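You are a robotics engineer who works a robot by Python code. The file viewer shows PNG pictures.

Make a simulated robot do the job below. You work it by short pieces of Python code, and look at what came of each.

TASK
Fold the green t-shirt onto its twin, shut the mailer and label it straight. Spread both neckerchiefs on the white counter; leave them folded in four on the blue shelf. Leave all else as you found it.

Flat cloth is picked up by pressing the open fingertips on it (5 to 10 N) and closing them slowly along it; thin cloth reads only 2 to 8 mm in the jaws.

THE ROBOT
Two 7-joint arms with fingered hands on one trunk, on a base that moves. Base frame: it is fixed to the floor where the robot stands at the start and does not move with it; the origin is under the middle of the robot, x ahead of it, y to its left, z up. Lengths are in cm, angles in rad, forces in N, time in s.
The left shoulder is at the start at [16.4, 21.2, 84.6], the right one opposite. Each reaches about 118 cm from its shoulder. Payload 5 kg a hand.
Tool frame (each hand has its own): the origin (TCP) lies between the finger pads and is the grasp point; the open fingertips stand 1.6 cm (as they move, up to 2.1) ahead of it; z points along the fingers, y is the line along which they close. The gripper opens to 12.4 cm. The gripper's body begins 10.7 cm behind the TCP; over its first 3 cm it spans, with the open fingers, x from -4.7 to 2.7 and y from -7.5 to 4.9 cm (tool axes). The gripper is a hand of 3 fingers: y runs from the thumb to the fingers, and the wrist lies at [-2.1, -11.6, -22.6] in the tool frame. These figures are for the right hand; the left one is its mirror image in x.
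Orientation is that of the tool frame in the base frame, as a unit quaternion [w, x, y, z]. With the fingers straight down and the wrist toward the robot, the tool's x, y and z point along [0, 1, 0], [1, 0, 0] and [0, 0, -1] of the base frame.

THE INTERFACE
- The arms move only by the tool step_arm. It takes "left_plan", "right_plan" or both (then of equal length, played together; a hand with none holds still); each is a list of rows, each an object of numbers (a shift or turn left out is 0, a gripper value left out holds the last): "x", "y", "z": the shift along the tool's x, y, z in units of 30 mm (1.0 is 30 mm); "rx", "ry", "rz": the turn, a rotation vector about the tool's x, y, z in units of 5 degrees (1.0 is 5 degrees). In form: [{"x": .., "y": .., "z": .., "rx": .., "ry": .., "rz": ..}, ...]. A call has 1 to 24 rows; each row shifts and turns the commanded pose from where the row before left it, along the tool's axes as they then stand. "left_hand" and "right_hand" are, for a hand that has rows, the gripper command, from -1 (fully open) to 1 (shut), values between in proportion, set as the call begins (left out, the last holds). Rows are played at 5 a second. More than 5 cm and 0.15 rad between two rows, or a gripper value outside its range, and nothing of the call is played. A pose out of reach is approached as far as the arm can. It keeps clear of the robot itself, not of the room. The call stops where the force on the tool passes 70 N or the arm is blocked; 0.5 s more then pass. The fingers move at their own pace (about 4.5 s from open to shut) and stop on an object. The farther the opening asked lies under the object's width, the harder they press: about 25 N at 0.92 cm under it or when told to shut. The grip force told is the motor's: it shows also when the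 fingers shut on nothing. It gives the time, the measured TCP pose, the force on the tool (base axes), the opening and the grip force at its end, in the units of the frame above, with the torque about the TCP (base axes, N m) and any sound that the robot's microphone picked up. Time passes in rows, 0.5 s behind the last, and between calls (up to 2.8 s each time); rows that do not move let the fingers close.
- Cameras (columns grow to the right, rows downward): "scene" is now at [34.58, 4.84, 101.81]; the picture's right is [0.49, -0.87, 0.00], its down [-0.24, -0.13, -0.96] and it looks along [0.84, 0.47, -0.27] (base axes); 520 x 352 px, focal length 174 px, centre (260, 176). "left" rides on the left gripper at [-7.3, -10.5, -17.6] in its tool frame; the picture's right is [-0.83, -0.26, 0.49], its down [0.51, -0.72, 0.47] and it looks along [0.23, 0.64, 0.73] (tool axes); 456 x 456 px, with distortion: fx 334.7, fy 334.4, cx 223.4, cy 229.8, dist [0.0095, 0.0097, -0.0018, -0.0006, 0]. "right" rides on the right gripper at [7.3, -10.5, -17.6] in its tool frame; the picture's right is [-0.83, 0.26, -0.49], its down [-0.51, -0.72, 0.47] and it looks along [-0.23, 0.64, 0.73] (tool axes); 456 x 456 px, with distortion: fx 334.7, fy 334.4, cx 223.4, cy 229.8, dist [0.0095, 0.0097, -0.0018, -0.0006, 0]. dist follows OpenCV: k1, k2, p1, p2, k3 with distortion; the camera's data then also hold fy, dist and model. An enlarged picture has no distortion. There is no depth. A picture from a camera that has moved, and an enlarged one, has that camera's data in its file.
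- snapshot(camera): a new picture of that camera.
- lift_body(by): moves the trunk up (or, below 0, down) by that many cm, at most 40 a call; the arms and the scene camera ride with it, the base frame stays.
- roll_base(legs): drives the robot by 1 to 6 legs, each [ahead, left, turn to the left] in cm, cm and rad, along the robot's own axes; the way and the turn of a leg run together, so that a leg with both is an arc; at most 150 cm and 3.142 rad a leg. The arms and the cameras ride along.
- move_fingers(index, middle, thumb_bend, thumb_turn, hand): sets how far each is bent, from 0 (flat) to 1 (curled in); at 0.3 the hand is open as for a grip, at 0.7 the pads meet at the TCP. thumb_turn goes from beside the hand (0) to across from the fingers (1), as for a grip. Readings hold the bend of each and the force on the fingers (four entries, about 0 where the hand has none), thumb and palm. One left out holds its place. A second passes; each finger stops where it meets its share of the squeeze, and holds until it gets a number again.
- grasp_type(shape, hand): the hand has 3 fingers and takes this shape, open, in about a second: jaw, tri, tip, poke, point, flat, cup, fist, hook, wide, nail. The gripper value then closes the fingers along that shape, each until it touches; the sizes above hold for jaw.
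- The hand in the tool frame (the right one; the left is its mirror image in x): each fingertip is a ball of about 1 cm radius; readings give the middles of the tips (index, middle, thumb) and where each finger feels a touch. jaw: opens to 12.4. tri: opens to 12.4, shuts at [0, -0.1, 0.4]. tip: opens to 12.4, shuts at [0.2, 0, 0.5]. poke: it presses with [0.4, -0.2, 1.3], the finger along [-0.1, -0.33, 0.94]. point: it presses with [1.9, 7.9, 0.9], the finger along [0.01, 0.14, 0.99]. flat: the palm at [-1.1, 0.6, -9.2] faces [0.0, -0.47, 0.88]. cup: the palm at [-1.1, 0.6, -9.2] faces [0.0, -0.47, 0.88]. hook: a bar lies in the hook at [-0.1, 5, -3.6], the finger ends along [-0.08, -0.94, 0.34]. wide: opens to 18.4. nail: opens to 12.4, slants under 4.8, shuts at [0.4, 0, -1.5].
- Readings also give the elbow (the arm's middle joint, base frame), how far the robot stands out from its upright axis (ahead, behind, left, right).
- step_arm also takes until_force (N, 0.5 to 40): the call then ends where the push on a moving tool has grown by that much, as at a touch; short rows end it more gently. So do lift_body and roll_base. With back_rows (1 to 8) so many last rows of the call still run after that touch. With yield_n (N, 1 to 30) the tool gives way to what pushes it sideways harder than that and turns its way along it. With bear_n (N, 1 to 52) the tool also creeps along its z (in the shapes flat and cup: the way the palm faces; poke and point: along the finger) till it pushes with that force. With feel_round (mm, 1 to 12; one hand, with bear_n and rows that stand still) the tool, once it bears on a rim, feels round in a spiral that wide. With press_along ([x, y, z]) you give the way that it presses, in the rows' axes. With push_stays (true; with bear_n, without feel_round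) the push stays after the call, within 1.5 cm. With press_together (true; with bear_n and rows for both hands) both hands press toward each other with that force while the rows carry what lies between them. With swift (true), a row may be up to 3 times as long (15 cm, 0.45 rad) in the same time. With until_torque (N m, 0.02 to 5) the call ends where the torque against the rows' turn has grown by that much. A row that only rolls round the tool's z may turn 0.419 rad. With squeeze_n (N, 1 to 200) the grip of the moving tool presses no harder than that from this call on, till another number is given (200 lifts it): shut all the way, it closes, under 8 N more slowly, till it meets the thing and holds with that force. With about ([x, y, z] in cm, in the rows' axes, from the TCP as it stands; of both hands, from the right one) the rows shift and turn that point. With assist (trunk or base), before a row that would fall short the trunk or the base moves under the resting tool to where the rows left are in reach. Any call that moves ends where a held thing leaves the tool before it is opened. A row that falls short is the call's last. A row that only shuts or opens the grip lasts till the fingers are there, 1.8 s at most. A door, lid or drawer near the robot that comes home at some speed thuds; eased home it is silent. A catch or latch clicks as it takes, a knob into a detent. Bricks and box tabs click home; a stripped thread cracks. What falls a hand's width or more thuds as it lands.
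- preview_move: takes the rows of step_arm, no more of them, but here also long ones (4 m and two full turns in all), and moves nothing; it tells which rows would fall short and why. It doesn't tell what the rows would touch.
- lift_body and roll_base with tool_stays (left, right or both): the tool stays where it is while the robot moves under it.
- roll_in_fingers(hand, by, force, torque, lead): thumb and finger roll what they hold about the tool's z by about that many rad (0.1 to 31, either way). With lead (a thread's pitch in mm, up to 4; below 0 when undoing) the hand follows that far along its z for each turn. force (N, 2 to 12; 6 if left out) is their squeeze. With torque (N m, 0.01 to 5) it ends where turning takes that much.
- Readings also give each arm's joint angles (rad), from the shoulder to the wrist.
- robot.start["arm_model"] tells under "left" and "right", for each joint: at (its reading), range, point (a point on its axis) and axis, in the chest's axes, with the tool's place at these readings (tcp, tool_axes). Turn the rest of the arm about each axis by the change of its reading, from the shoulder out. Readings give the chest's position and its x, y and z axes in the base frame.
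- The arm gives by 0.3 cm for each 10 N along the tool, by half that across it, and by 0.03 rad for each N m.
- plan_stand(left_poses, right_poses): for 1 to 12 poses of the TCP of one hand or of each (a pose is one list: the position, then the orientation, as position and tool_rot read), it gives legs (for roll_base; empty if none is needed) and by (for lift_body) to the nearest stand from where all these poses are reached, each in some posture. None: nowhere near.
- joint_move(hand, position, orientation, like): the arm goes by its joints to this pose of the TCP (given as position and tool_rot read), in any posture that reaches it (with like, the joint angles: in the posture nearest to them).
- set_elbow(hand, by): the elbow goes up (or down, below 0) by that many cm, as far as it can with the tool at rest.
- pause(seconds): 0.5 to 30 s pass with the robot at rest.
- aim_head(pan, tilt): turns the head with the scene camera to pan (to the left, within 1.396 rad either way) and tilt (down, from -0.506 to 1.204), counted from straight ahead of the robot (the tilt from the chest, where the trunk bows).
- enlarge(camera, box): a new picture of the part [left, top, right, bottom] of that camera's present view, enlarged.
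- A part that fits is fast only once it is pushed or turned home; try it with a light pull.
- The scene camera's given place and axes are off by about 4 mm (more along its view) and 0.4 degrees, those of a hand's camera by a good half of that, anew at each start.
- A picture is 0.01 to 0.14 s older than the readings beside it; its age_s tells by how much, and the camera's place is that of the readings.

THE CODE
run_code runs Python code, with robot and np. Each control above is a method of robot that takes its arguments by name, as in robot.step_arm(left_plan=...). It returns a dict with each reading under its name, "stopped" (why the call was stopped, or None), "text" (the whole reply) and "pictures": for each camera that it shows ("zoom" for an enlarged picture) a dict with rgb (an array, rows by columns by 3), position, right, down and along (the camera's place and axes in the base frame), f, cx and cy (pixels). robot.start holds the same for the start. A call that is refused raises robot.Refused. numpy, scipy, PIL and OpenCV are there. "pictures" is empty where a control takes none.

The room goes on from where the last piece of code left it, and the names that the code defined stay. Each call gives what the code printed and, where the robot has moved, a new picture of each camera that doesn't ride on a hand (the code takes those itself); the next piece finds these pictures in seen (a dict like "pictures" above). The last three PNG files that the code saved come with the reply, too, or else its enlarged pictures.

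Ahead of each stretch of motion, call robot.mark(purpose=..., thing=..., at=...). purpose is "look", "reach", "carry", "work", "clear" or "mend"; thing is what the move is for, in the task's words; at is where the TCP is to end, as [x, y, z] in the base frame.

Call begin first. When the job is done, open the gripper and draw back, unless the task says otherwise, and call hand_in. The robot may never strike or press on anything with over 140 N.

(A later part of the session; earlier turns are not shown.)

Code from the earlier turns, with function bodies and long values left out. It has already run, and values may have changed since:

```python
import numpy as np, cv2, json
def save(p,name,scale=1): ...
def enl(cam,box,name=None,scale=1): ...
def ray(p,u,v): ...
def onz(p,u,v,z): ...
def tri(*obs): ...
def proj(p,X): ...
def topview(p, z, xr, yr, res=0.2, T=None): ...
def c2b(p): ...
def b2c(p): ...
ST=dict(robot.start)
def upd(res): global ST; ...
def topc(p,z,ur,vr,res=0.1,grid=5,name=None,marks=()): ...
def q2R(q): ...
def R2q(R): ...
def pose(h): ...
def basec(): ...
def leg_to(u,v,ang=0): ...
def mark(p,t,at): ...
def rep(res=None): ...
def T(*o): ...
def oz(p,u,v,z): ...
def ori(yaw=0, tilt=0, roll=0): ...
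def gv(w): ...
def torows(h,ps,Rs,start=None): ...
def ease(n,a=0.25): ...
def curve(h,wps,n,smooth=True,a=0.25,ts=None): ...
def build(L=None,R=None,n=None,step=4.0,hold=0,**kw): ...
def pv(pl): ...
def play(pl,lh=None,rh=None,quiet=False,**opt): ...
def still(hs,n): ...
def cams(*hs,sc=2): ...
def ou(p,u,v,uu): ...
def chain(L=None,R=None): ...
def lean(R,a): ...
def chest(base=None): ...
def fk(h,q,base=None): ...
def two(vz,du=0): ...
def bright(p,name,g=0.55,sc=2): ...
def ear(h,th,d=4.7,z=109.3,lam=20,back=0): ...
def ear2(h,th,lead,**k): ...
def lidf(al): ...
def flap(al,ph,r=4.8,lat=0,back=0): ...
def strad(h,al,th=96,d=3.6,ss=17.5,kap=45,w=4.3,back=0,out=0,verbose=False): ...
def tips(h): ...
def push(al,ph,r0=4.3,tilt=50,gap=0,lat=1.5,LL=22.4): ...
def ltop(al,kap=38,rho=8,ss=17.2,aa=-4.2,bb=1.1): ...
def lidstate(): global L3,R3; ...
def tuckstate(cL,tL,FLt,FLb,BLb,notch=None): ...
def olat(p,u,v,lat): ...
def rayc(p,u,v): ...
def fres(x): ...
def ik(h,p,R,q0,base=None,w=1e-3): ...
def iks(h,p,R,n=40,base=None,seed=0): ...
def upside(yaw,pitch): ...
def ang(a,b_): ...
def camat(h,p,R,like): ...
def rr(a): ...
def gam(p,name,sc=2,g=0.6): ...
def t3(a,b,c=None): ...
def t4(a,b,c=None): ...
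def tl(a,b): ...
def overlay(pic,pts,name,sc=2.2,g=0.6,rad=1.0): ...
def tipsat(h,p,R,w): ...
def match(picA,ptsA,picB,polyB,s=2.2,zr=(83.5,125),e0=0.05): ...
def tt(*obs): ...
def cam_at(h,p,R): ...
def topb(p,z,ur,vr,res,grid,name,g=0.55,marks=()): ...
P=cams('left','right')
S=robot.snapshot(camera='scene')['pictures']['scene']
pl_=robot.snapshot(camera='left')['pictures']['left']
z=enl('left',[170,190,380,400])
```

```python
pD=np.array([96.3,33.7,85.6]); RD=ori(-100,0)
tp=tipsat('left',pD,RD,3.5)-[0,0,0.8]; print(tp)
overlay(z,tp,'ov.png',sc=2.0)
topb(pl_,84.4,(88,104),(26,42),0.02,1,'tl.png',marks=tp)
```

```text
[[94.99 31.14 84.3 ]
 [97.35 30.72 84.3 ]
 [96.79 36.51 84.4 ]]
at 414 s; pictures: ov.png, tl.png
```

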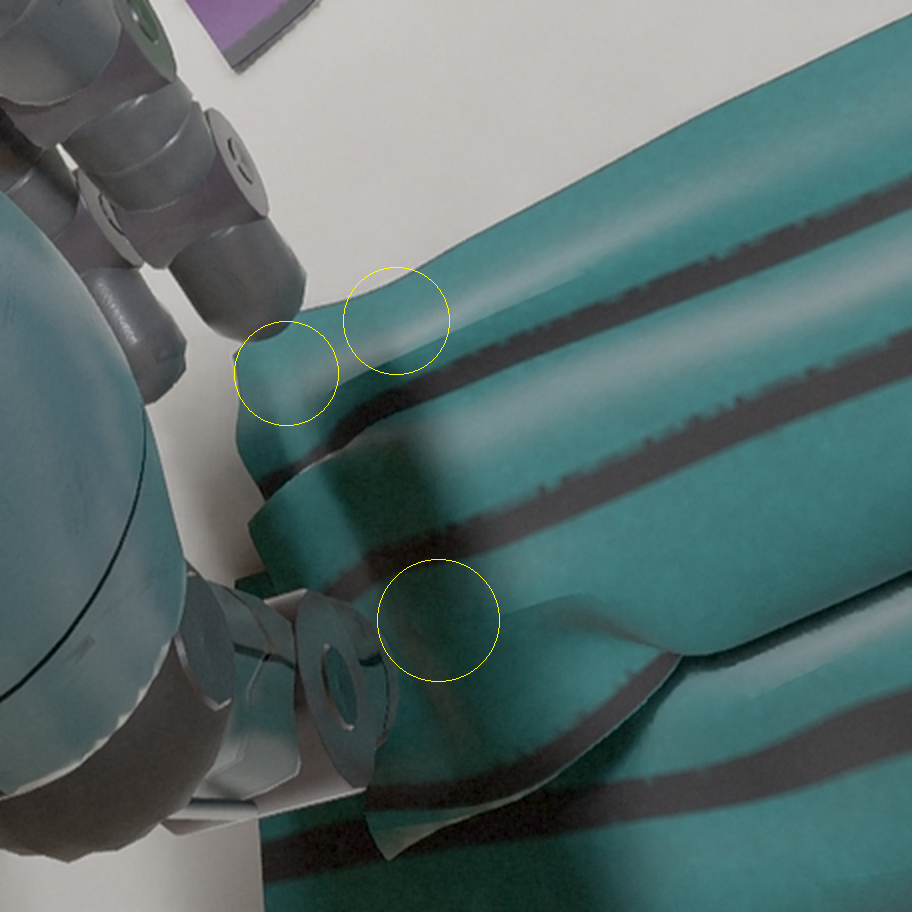

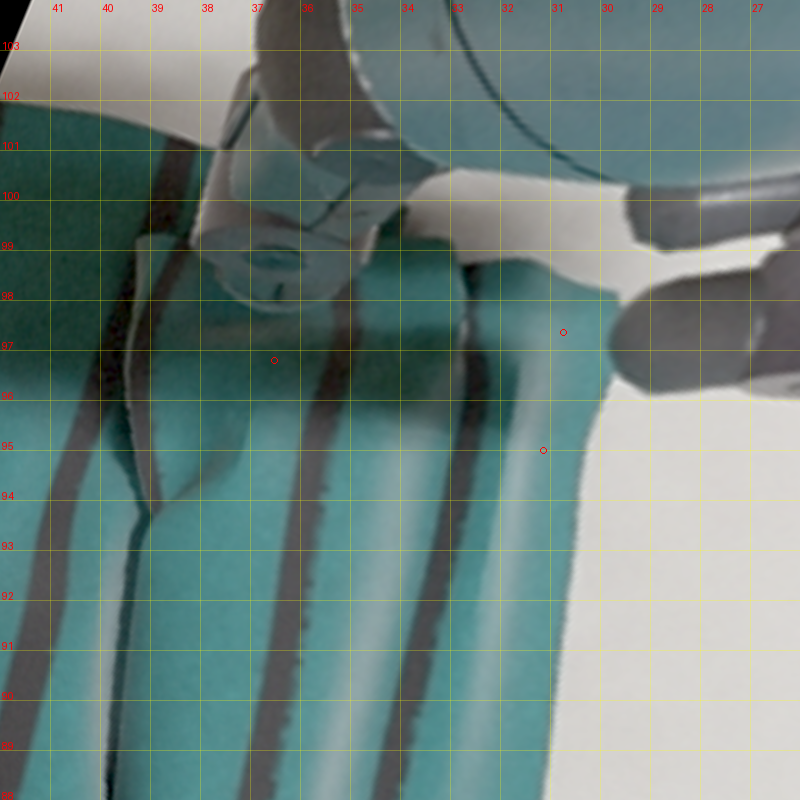

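```python
mark('mend','teal neckerchief',pD)
pl=build(L=[(pD+[0,0.1,1.0],RD)],step=1.5,hold=1)
r=play(pl,lh=gv(3.6))
pl2=robot.snapshot(camera='left')['pictures']['left']
z2=enl('left',[170,190,380,400])
p,R=pose('left'); tp=tipsat('left',np.r_[p[:2],85.6],R,ST['left_width'])-[0,0,0.8]; print(tp)
overlay(z2,tp,'ov.png',sc=2.0)
topb(pl2,84.4,(88,104),(26,42),0.02,1,'tl.png',marks=tp)
```

```text
> left joints allow a turn about the tool's z of: [1.92, -0.873]
left p [96.35 33.76 86.66] y [-0.17 -0.99  0.  ] z [ 0.  0. -1.] F [-0.99 -2.63  0.  ] w 3.75 g 0.0 ff [0.0, 0.0, 0.1, 0.0, 0.1, 0.1]
right p [71.74 39.44 89.24] y [ 0.29  0.96 -0.  ] z [-0.01 -0.   -1.  ] F [0.04 0.09 0.1 ] w 0.0 g 24.9 ff [0.0, 0.1, 0.1, 0.0, 0.0, 0.0]
t 415.4 base [14.32 30.2   0.  ]
[[95.03 31.07 84.3 ]
 [97.4  30.66 84.3 ]
 [96.85 36.69 84.4 ]]
at 415 s; pictures: scene, ov.png, tl.png
```

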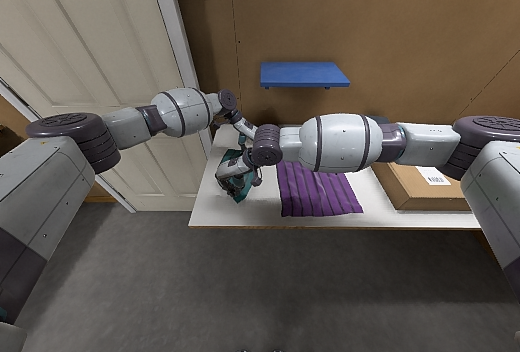

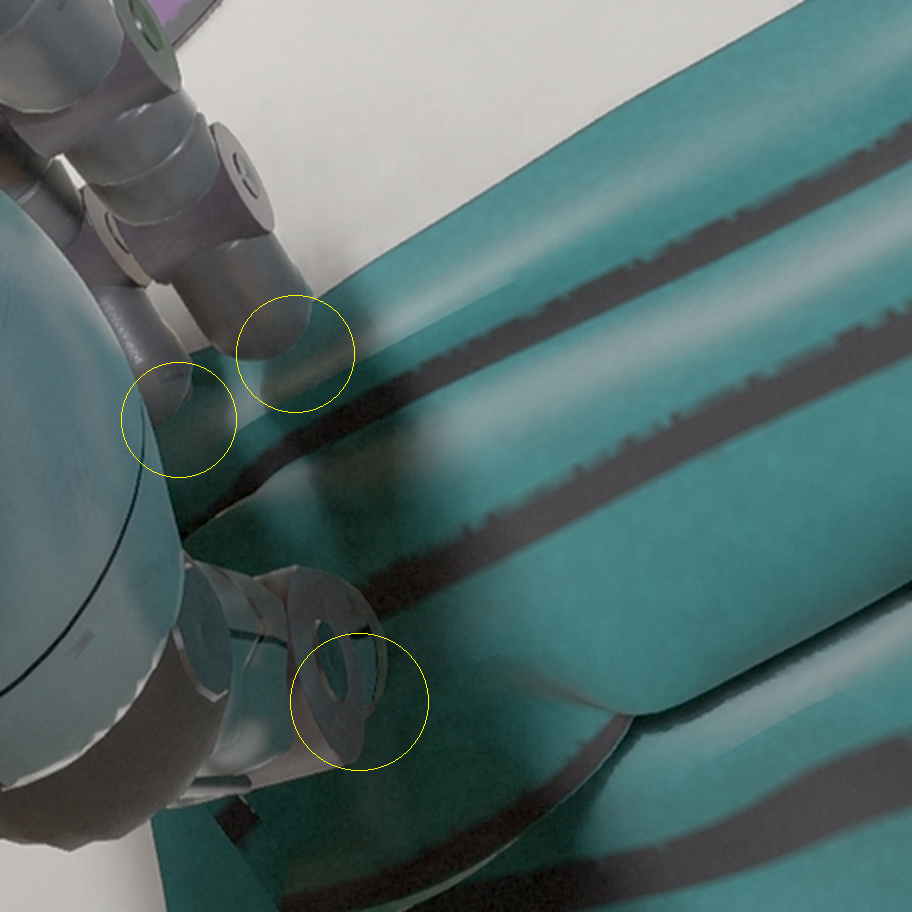

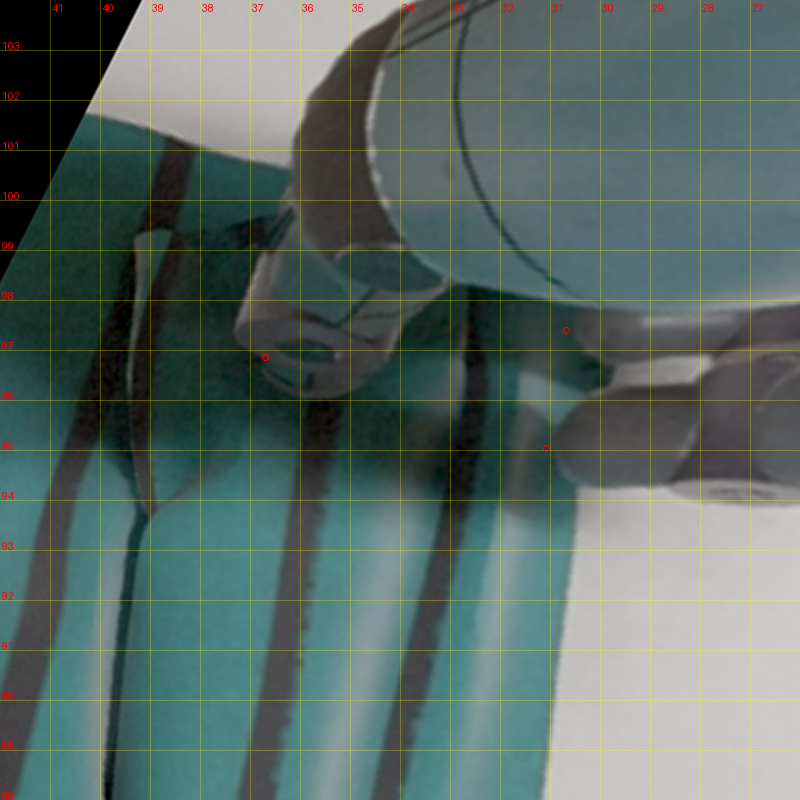

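```python
p,R=pose('left')
r=play(build(L=[(np.r_[p[:2],86.2],RD)],n=2,hold=4),bear_n=7)
r=play(still(['left'],10),lh=1,bear_n=7)
z3=enl('left',[170,190,380,400]); gam(z3,'a.png',2,0.6)
```

```text
> left joints allow a turn about the tool's z of: [1.745, -0.873]
left p [96.33 33.76 85.93] y [-0.18 -0.98 -0.  ] z [ 0.  0. -1.] F [-1.8  -2.48  7.  ] w 3.65 g 0.1 ff [0.0, 0.0, 0.0, 0.0, 0.1, 0.1]
right p [71.68 39.44 89.25] y [ 0.29  0.96 -0.  ] z [-0.01 -0.   -1.  ] F [ 0.   0.  -0.3] w 0.0 g 25.0 ff [0.0, 0.1, 0.0, 0.1, 0.0, 0.1]
t 416.9 base [14.32 30.2   0.  ]
  > left joints allow a turn about the tool's z of: [1.745, -0.873]
left p [96.35 33.75 85.82] y [-0.18 -0.98  0.  ] z [ 0. -0. -1.] F [-0.82 -2.26  7.  ] w 0.0 g 24.9 ff [0.0, 0.0, 0.0, 0.0, 0.1, 0.1]
right p [71.69 39.44 89.26] y [ 0.29  0.96 -0.  ] z [-0.01 -0.   -1.  ] F [-0.01  0.22 -0.2 ] w 0.0 g 25.3 ff [0.0, 0.0, 0.0, 0.0, 0.0, 0.0]
t 421.1 base [14.32 30.2   0.  ]
at 421 s; pictures: scene, a.png
```

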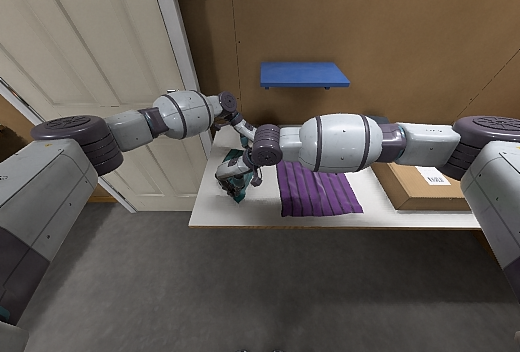

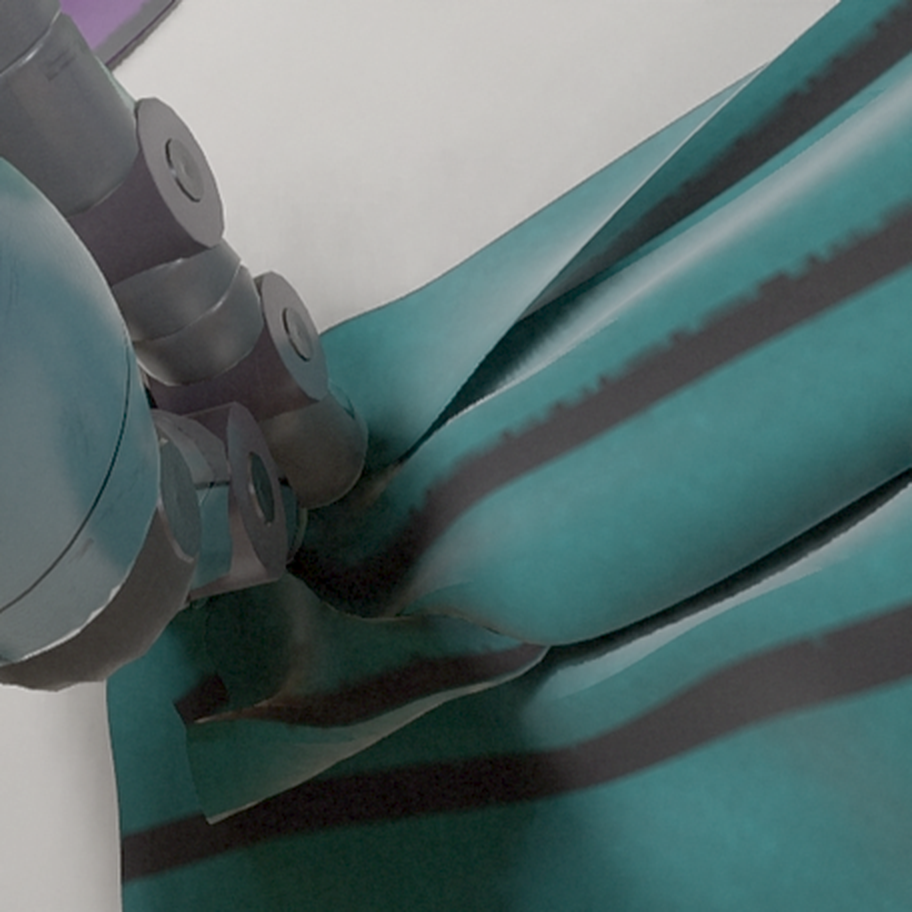

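```python
mark('carry','teal neckerchief',[96.3,34.6,89.6])
r=play(build(L=[([96.3,34.6,89.6],ori(-99,0))],step=1.2))
z3=enl('left',[170,190,380,400]); gam(z3,'a.png',2,0.6)
P=cams('left')
```

```text
> left joints allow a turn about the tool's z of: [1.92, -3.84]
left p [96.22 34.62 89.26] y [-0.15 -0.99  0.  ] z [ 0. -0. -1.] F [-1.24 -2.95 -0.4 ] w 0.0 g 10.7 ff [0.0, 0.0, 0.0, 0.0, 0.0, 0.0]
right p [71.72 39.44 89.24] y [ 0.29  0.96 -0.  ] z [-0.01 -0.   -1.  ] F [-0.06  0.58 -0.4 ] w 0.0 g 25.3 ff [0.0, 0.0, 0.0, 0.0, 0.1, 0.0]
t 422.6 base [14.32 30.2   0.  ]
at 423 s; pictures: scene, a.png, left.png
```

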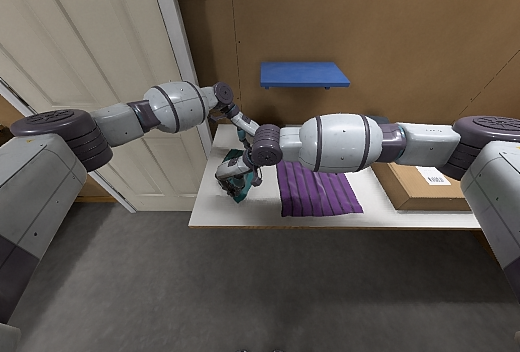

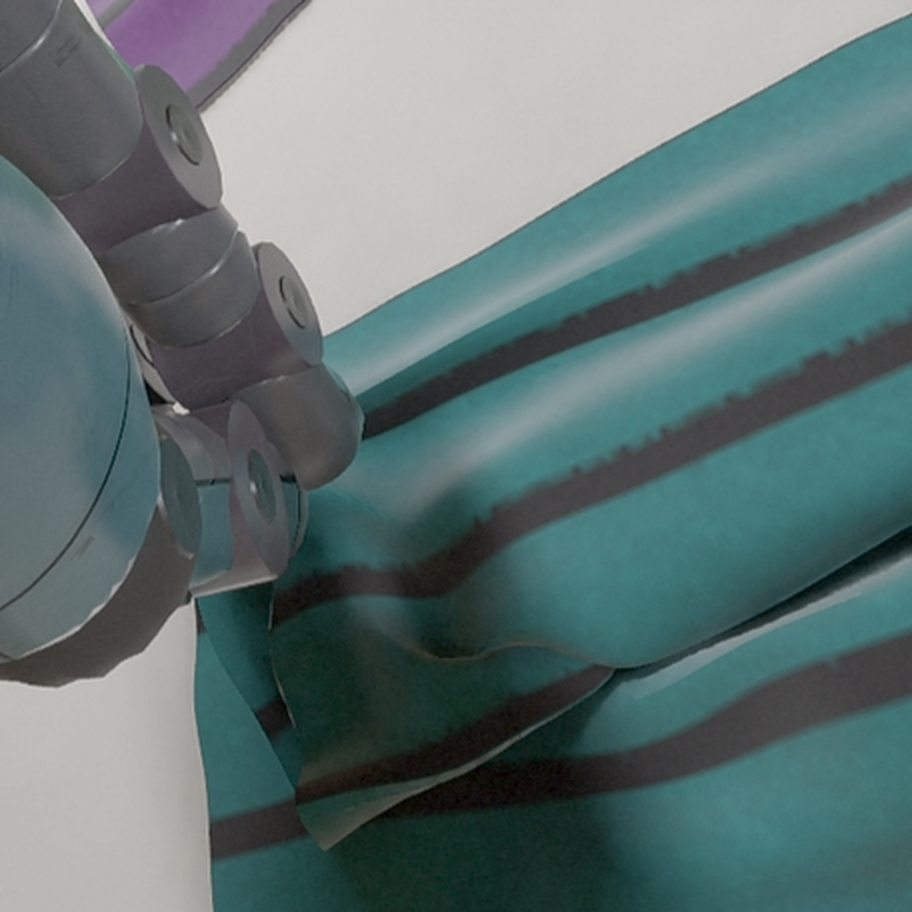

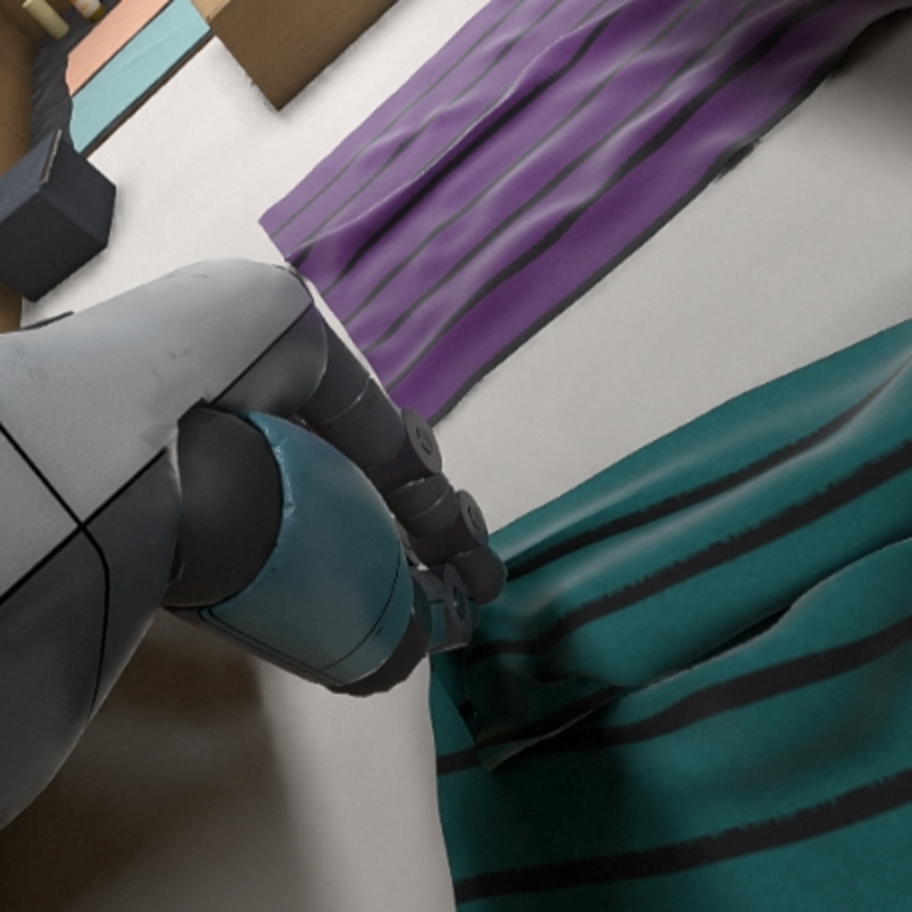

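```python
mark('mend','teal neckerchief',[96.2,34.6,89.3])
r=play(still(['left'],4),lh=gv(4.2))
print(r['text'])
pl_=robot.snapshot(camera='left')['pictures']['left']
z=enl('left',[170,190,380,400]); gam(z,'a.png',2,0.6)
topb(pl_,84.4,(84,106),(24,48),0.025,1,'tl.png')
```

```text
> left joints allow a turn about the tool's z of: [1.92, -3.84]
left p [96.23 34.63 89.21] y [-0.15 -0.99  0.  ] z [ 0. -0. -1.] F [-1.15 -2.99 -0.1 ] w 4.21 g 0.0 ff [0.0, 0.0, 0.0, 0.1, 0.0, 0.0]
right p [71.73 39.44 89.23] y [ 0.29  0.96 -0.  ] z [-0.01 -0.   -1.  ] F [-0.06  0.58 -0.3 ] w 0.0 g 25.0 ff [0.1, 0.1, 0.0, 0.1, 0.0, 0.1]
t 424.2 base [14.32 30.2   0.  ]
time: 424.2
left_position: [73.03, 71.59, 89.21]
left_tool_rot: [0.0, 0.991, 0.137, 0.002]
left_contact_force: [0.2, -3.2, -0.1]
left_mean force: [0.21, -3.2, -0.11]
left_wrist_torque: [0.5, 0.06, -0.01]
left_width: 4.21
left_grip_force: 0.0
left_shape: jaw
left_bend: [0.56, 0.56, 0.56, 1.0]
left_finger forces: [0.0, 0.0, 0.0, 0.1, 0.0, 0.0]
left_fingertips: [[-0.84, 3.11, 0.6], [1.56, 3.08, 0.45], [-0.01, -3.23, 0.45]]
left_joint angles: [1.859, 0.492, -1.58, 1.176, 2.073, -1.145, -1.211]
left_elbow: [28.71, 91.11, 118.11]
right_position: [48.76, 65.75, 89.23]
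right_tool_rot: [-0.003, -0.067, 0.998, -0.002]
right_contact_force: [-0.3, 0.5, -0.3]
right_mean force: [-0.2, 0.42, -0.32]
right_wrist_torque: [-0.04, -0.02, -0.01]
right_width: 0.0
right_grip_force: 25.0
right_shape: jaw
right_bend: [0.71, 0.71, 0.7, 1.0]
right_finger forces: [0.1, 0.1, 0.0, 0.1, 0.0, 0.1]
right_fingertips: [[0.87, 0.1, 0.34], [-1.62, 0.09, 0.55], [-0.19, -0.92, 0.39]]
right_joint angles: [1.85, 0.604, -1.679, 2.03, 1.215, -0.82, 0.236]
right_elbow: [62.5, 11.89, 117.89]
left joints allow a turn about the tool's z of: [1.92, -3.84]
trunk travel left (down, up): [-44.7, 11.6]
robot x, y, heading: [0.43, 33.42, 0.432]
stands out: [92.0, 26.0, 48.0, 53.0]
chest position: [4.88, 35.33, 126.26]
chest axes: [[0.8163, 0.3771, -0.4375], [-0.4194, 0.9078, 0.0], [0.3972, 0.1835, 0.8992]]
head pan, tilt: [-0.002, 0.852]
at 424 s; pictures: scene, a.png, tl.png
```

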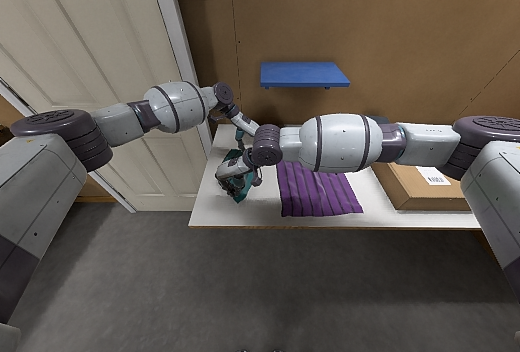

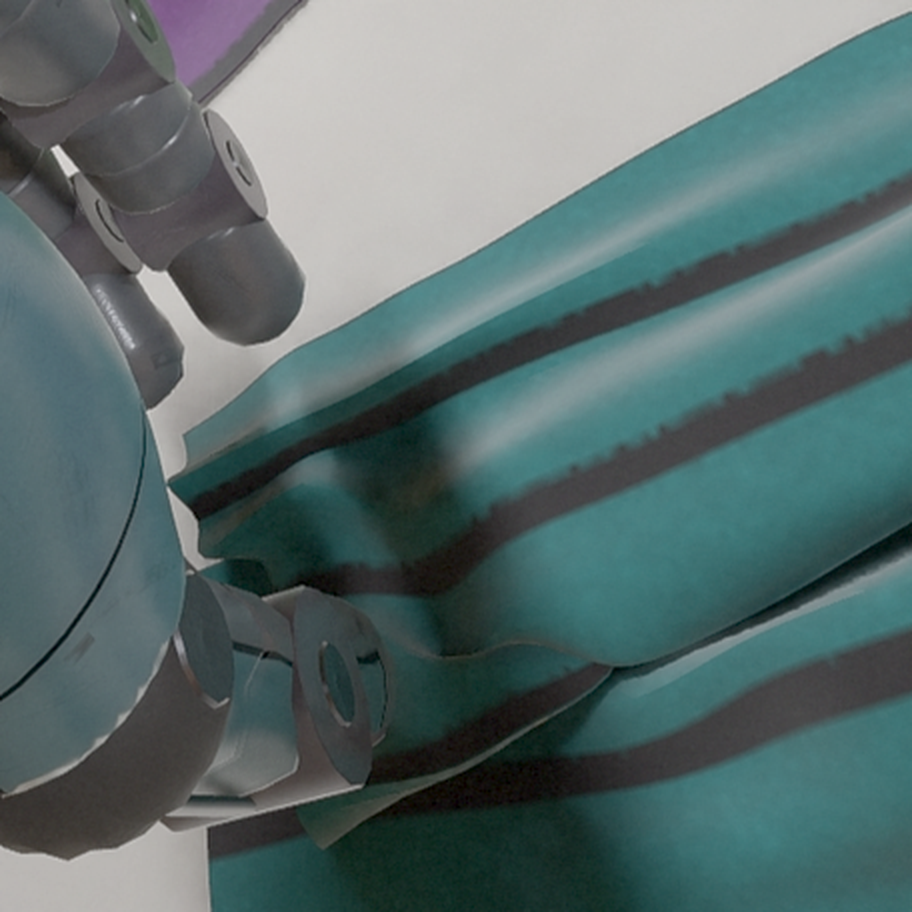

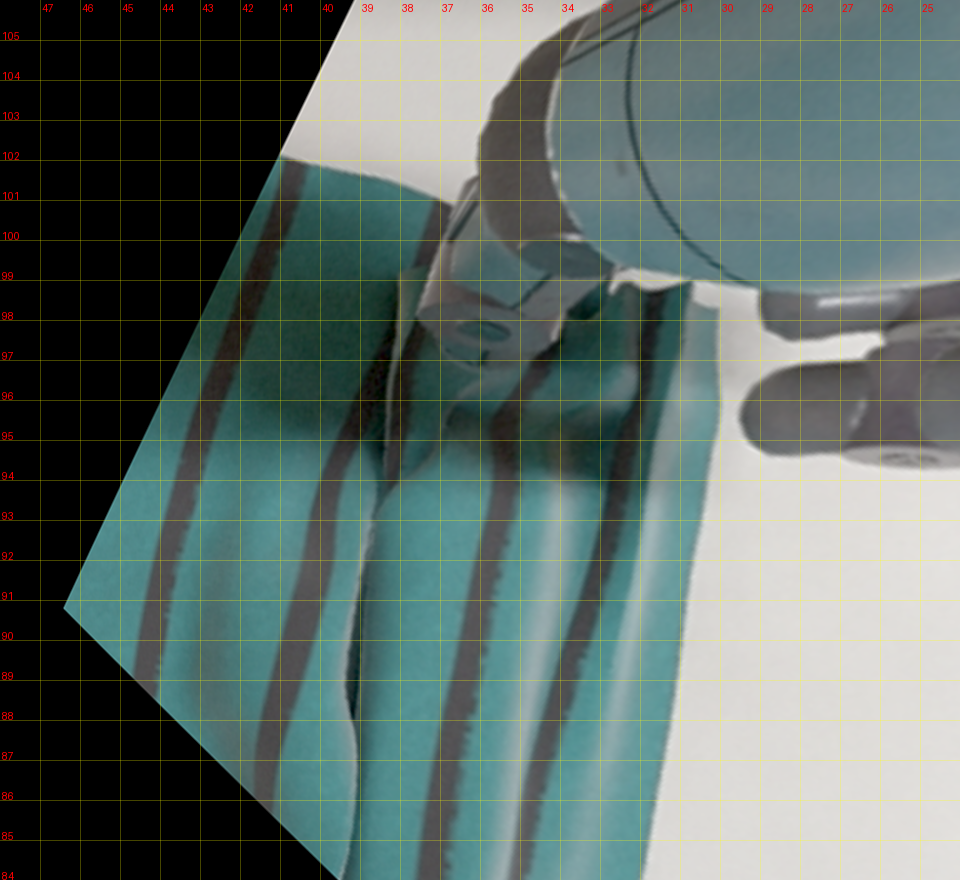

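```python
Rt=ori(-98,-9)
fm=np.array([0.36,3.1,0.53])
c0=np.array([96.1,30.9,85.3])
p0=c0-Rt@fm; print(p0, tipsat('left',p0,Rt,4.2))
pl=build(L=[(p0+[0,0,0.7],Rt)],step=1.5); pv(pl)
mark('mend','teal neckerchief',p0)
r=play(pl)
r=play(build(L=[(p0+[0,0,0.3],Rt)],n=2,hold=3),bear_n=6)
print(r['left_wrist_torque'], [k for k in r if 'touch' in k])
z=enl('left',[170,190,380,400]); gam(z,'a.png',2,0.6)
```

```text
[96.16 33.9  86.31] [[94.9  31.06 85.33]
 [97.28 30.73 85.33]
 [96.61 37.09 86.41]]
preview 2 rows: every row is in reach
left fingertips at the last pose, as now bent (base frame): [[73.4, 67.9, 86.1], [75.7, 68.6, 86.1], [72.4, 74.0, 87.2]]
  > left joints allow a turn about the tool's z of: [1.92, -3.84]
left p [96.22 33.95 87.06] y [-0.14 -0.98 -0.15] z [ 0.01  0.15 -0.99] F [-0.81 -2.49 -0.2 ] w 4.24 g 0.1 ff [0.0, 0.0, 0.0, 0.0, 0.1, 0.0]
right p [71.73 39.44 89.25] y [ 0.29  0.96 -0.  ] z [-0.01 -0.   -1.  ] F [-0.14  0.17 -0.1 ] w 0.0 g 25.0 ff [0.0, 0.0, 0.1, 0.0, 0.0, 0.0]
t 425.1 base [14.32 30.2   0.  ]
  > left joints allow a turn about the tool's z of: [1.92, -3.84]
left p [96.13 33.9  86.35] y [-0.14 -0.98 -0.16] z [ 0.03  0.15 -0.99] F [-0.77 -3.83  5.  ] w 4.27 g 0.1 ff [0.1, 0.0, 0.0, 0.0, 0.1, 0.0]
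right p [71.69 39.43 89.22] y [ 0.29  0.96 -0.  ] z [-0.01 -0.   -1.  ] F [-0.19  0.31 -0.2 ] w 0.0 g 25.1 ff [0.1, 0.0, 0.1, 0.0, 0.0, 0.0]
t 426.3 base [14.32 30.2   0.  ]
[0.4, 0.02, 0.01] []
at 426 s; pictures: scene, a.png
```

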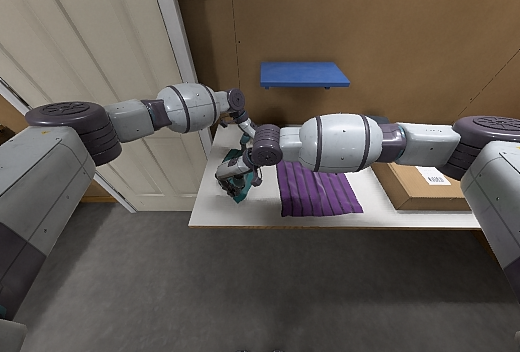

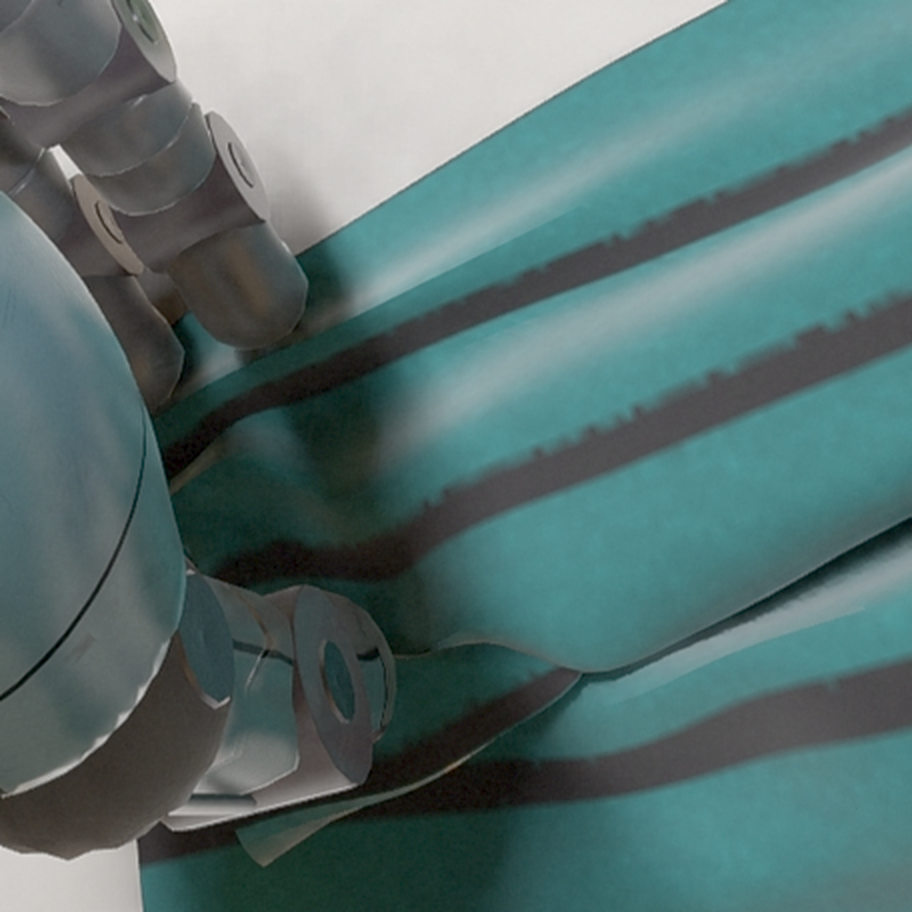

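```python
p,R=pose('left')
tgt=p+[-1.8,-4.6,0]
mark('mend','teal neckerchief',tgt)
r=play(build(L=[(tgt,ori(-104,-9))],step=0.8),bear_n=5)
pl_=robot.snapshot(camera='left')['pictures']['left']
z=enl('left',[170,190,380,400]); gam(z,'a.png',2,0.6)
p,R=pose('left'); tp=tipsat('left',p,R,4.2); print(tp)
topb(pl_,84.4,(84,106),(22,46),0.025,1,'tl.png',marks=tp)
```

```text
> left joints allow a turn about the tool's z of: [1.92, -1.92]
left p [94.34 29.44 86.38] y [-0.23 -0.96 -0.16] z [ 0.04  0.15 -0.99] F [-0.63 -1.36  7.4 ] w 4.26 g 0.0 ff [0.0, 0.0, 0.0, 0.0, 0.0, 0.0]
right p [71.68 39.45 89.25] y [ 0.29  0.96 -0.  ] z [-0.01 -0.   -1.  ] F [0.03 0.31 0.  ] w 0.0 g 25.3 ff [0.0, 0.0, 0.0, 0.0, 0.0, 0.0]
t 428.4 base [14.32 30.2   0.  ]
[[92.82 26.74 85.4 ]
 [95.15 26.18 85.4 ]
 [95.1  32.57 86.48]]
at 428 s; pictures: scene, a.png, tl.png
```

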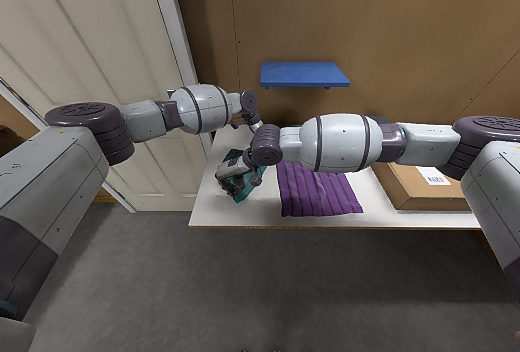

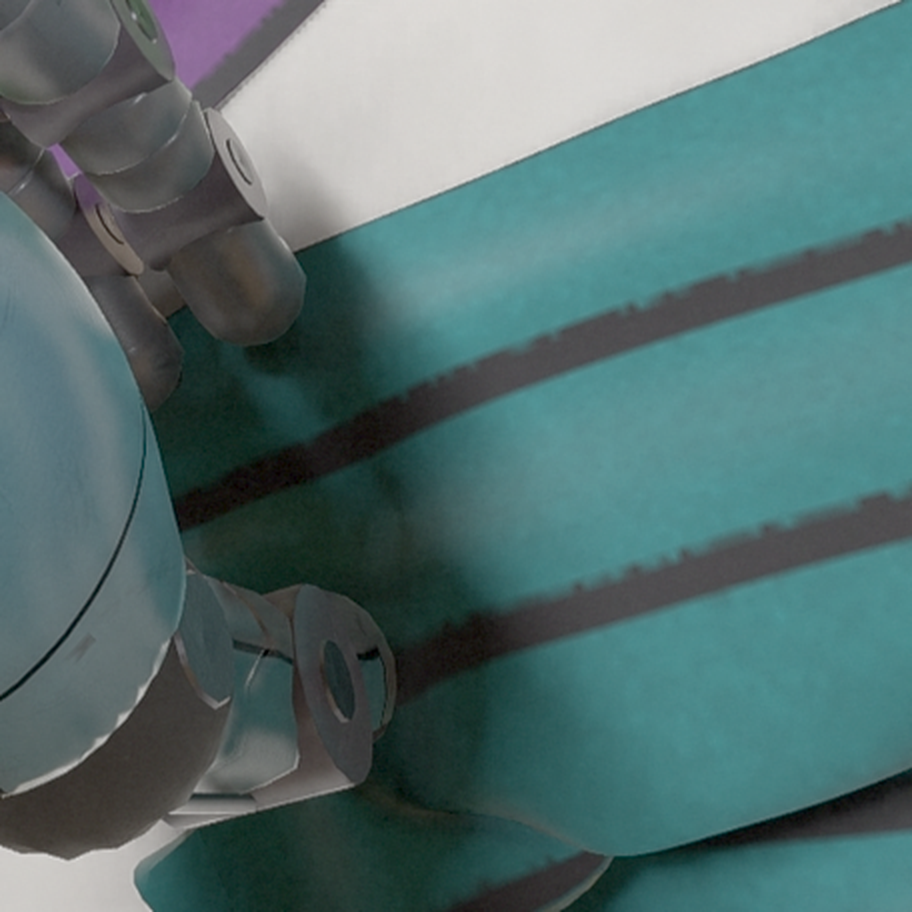

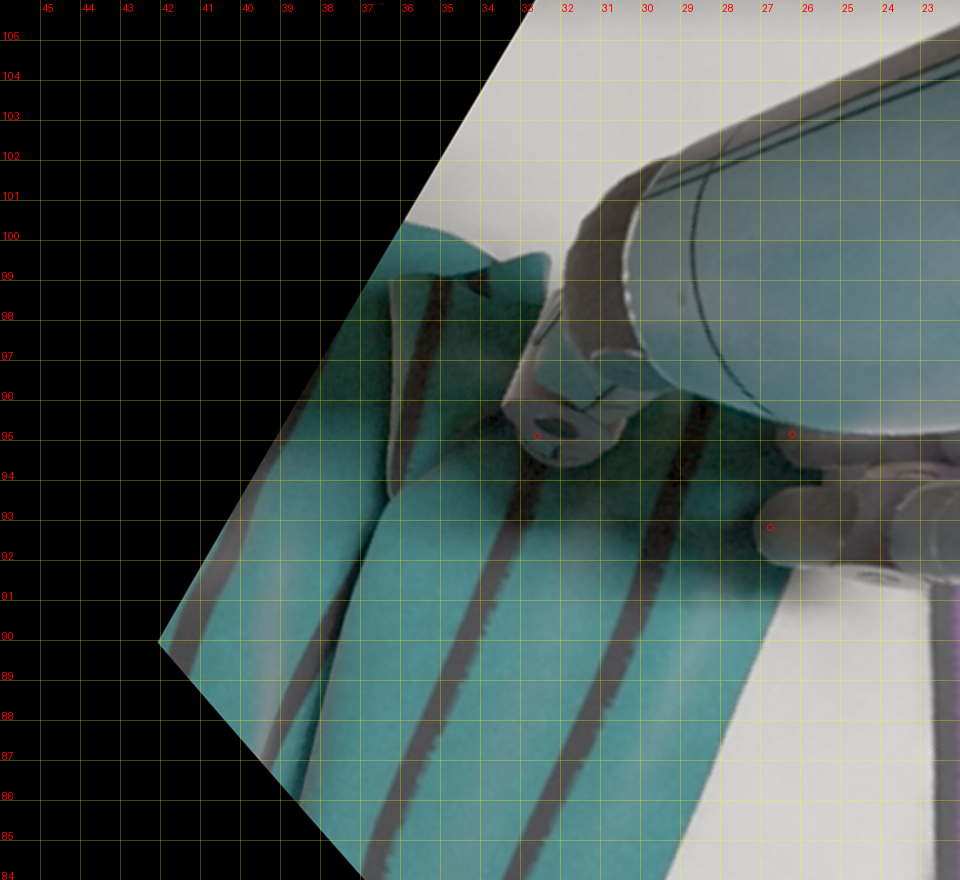

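```python
p,R=pose('left'); c0=p+R@fm
R1=ori(-106,-1.5); p1=c0-R1@fm; print(p1)
mark('mend','teal neckerchief',p1)
r=play(build(L=[(p1,R1)],n=4,hold=3),bear_n=7)
print(r['left_wrist_torque'])
r=play(still(['left'],10),lh=1,bear_n=7)
z=enl('left',[170,190,380,400]); gam(z,'a.png',2,0.6)
```

```text
[94.5  29.53 85.98]
  > left joints allow a turn about the tool's z of: [1.745, -2.269]
left p [94.5  29.31 86.03] y [-0.28 -0.96 -0.03] z [ 0.01  0.03 -1.  ] F [-1.57 -3.9   6.6 ] w 4.3 g 0.2 ff [0.1, 0.0, 0.0, 0.0, 0.0, 0.0]
right p [71.69 39.42 89.26] y [ 0.29  0.96 -0.  ] z [-0.01 -0.   -1.  ] F [ 0.17  0.36 -0.4 ] w 0.0 g 25.1 ff [0.0, 0.0, 0.0, 0.1, 0.1, 0.0]
t 430.2 base [14.32 30.2   0.  ]
[0.23, 0.03, 0.01]
  > left joints allow a turn about the tool's z of: [1.745, -2.269]
left p [94.53 29.44 85.83] y [-0.28 -0.96 -0.04] z [ 0.01  0.03 -1.  ] F [-1.36 -3.45  7.  ] w 0.0 g 25.2 ff [0.0, 0.0, 0.0, 0.0, 0.0, 0.0]
right p [71.67 39.43 89.26] y [ 0.29  0.96 -0.  ] z [-0.01 -0.   -1.  ] F [0.03 0.31 0.1 ] w 0.0 g 25.0 ff [0.0, 0.1, 0.0, 0.0, 0.0, 0.0]
t 434.6 base [14.32 30.2   0.  ]
at 435 s; pictures: scene, a.png
```

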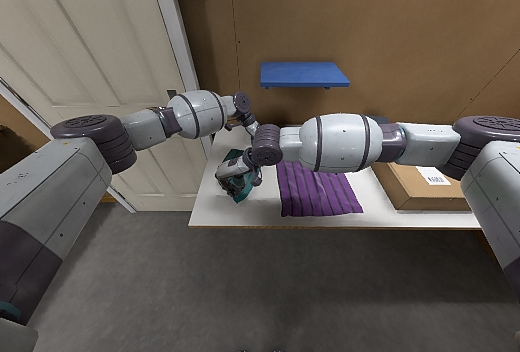

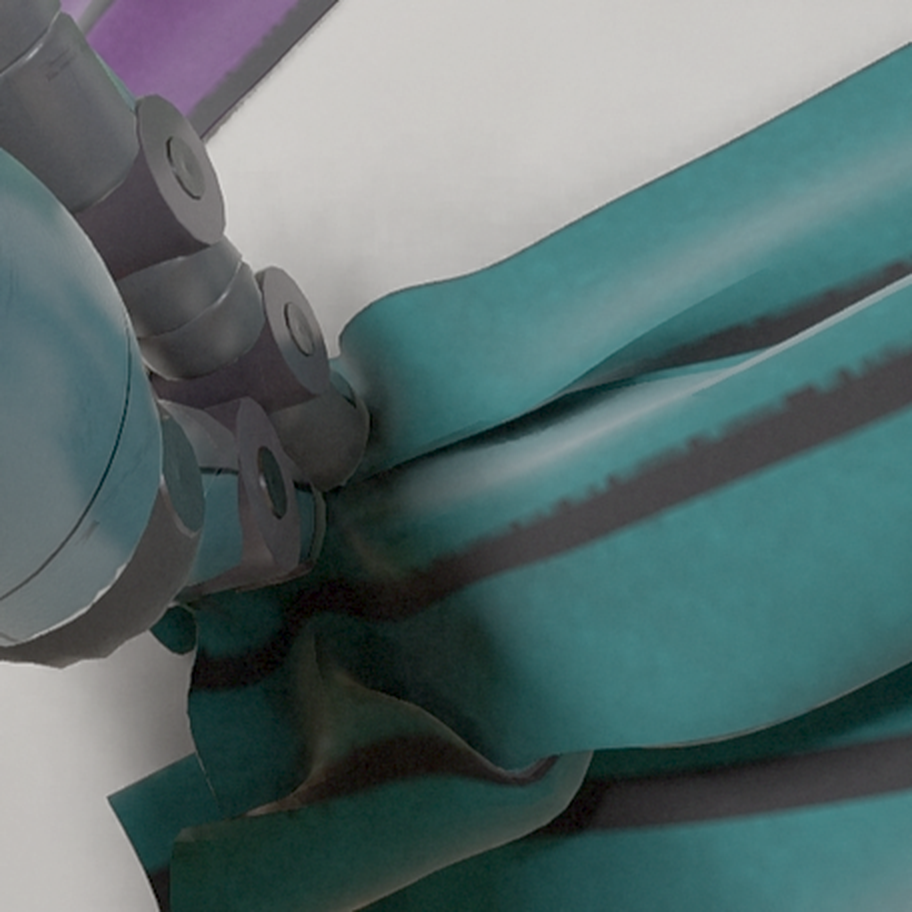

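```python
mark('carry','teal neckerchief',[95.2,31.8,90])
r=play(build(L=[([94.6,29.9,87.3],ori(-106,-1)),([95.2,31.8,90],ori(-104,0))],step=1.0))
z=enl('left',[170,190,380,400]); gam(z,'a.png',2,0.6)
P=cams('left')
```

```text
> left joints allow a turn about the tool's z of: [1.92, -3.84]
left p [95.21 31.87 89.61] y [-0.25 -0.97  0.01] z [-0. -0. -1.] F [-1.52 -2.83 -0.4 ] w 0.0 g 3.3 ff [0.0, 0.1, 0.0, 0.1, 0.1, 0.1]
right p [71.74 39.42 89.23] y [ 0.29  0.96 -0.  ] z [-0.01 -0.   -1.  ] F [ 0.08  0.18 -0.1 ] w 0.0 g 25.1 ff [0.0, 0.0, 0.1, 0.1, 0.0, 0.0]
t 436.5 base [14.32 30.2   0.  ]
at 436 s; pictures: scene, a.png, left.png
```

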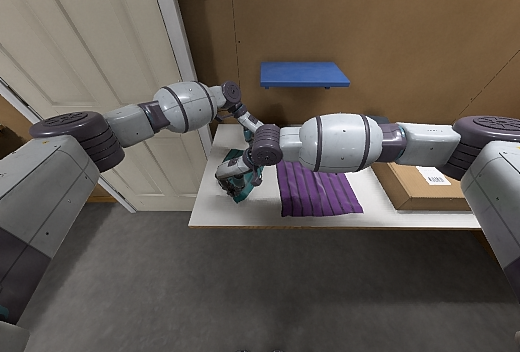

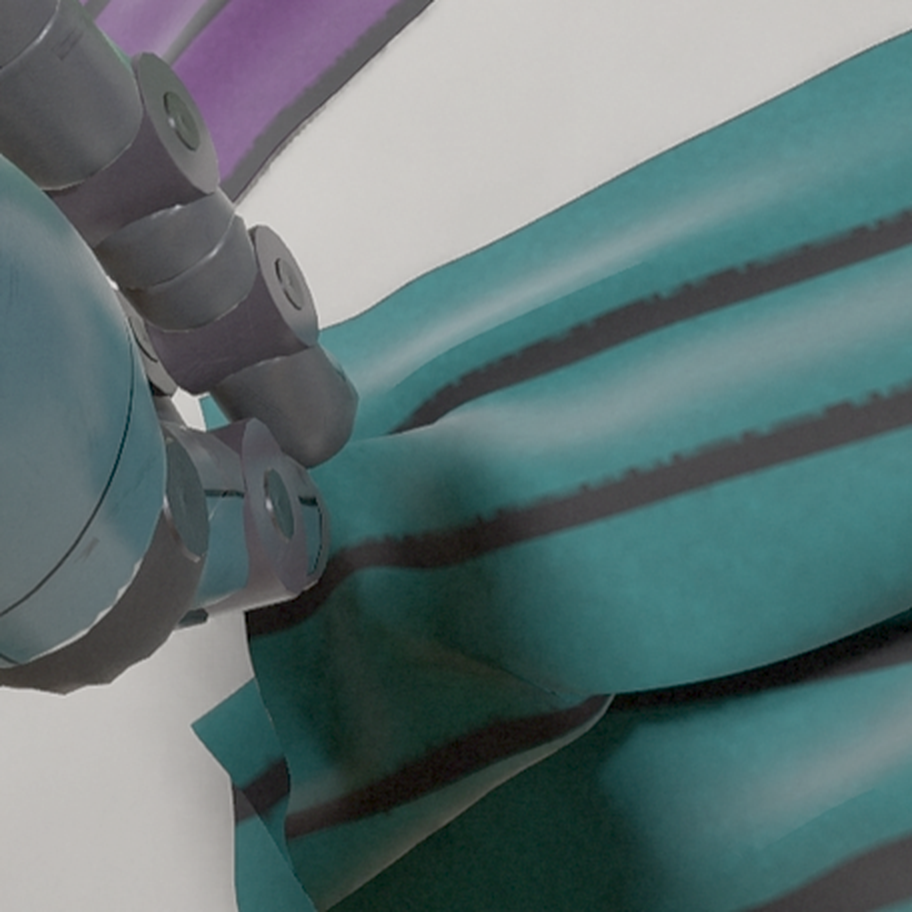

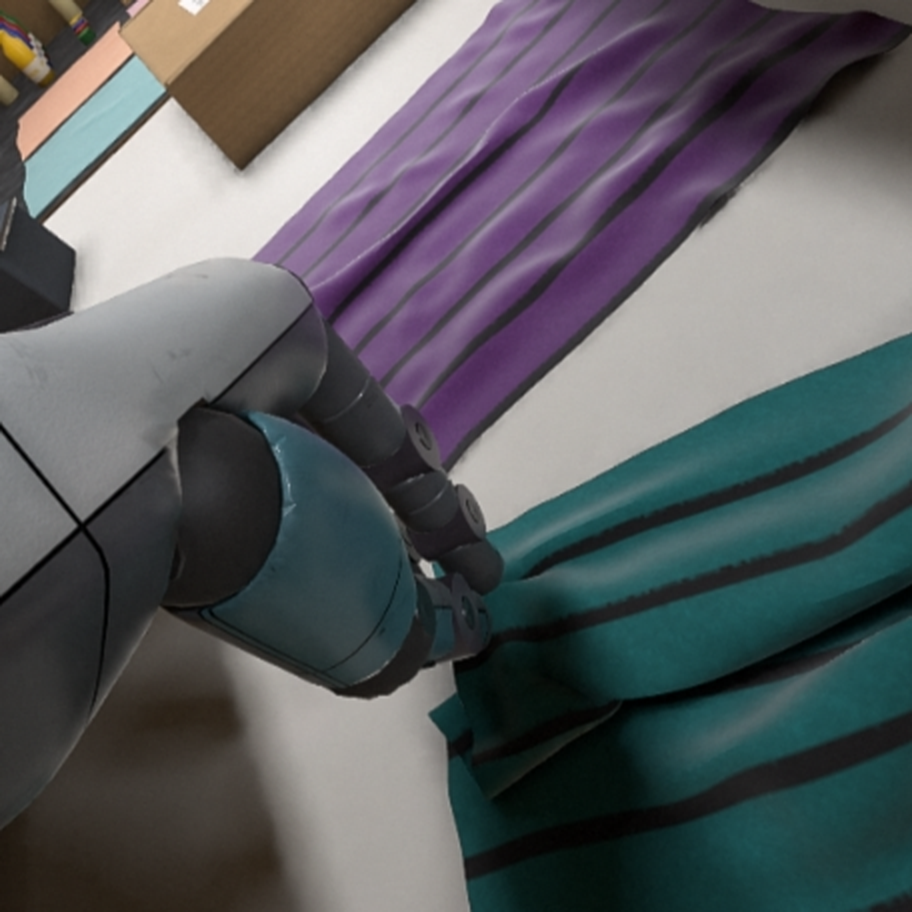

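```python
mark('mend','teal neckerchief',[95,32.5,88.3])
r=play(build(L=[([95,32.5,88.3],ori(-106,-6))],n=3,hold=2),lh=gv(5.5))
pl_=robot.snapshot(camera='left')['pictures']['left']
z=enl('left',[170,190,380,400]); gam(z,'a.png',2,0.6)
topb(pl_,84.4,(84,106),(22,46),0.025,1,'tl.png')
print(r['left_fingertips'])
```

```text
> left joints allow a turn about the tool's z of: [1.92, -3.84]
left p [94.93 32.47 88.31] y [-0.27 -0.96 -0.11] z [ 0.03  0.1  -0.99] F [-1.34 -2.69  0.  ] w 5.09 g 0.1 ff [0.0, 0.0, 0.0, 0.0, 0.1, 0.1]
right p [71.74 39.43 89.23] y [ 0.29  0.96 -0.  ] z [-0.01 -0.   -1.  ] F [-0.05  0.13 -0.4 ] w 0.0 g 25.0 ff [0.1, 0.1, 0.0, 0.0, 0.0, 0.1]
t 437.6 base [14.32 30.2   0.  ]
[[-0.91, 3.7, 0.56], [1.66, 3.77, 0.47], [0.03, -3.88, 0.47]]
at 438 s; pictures: scene, a.png, tl.png
```

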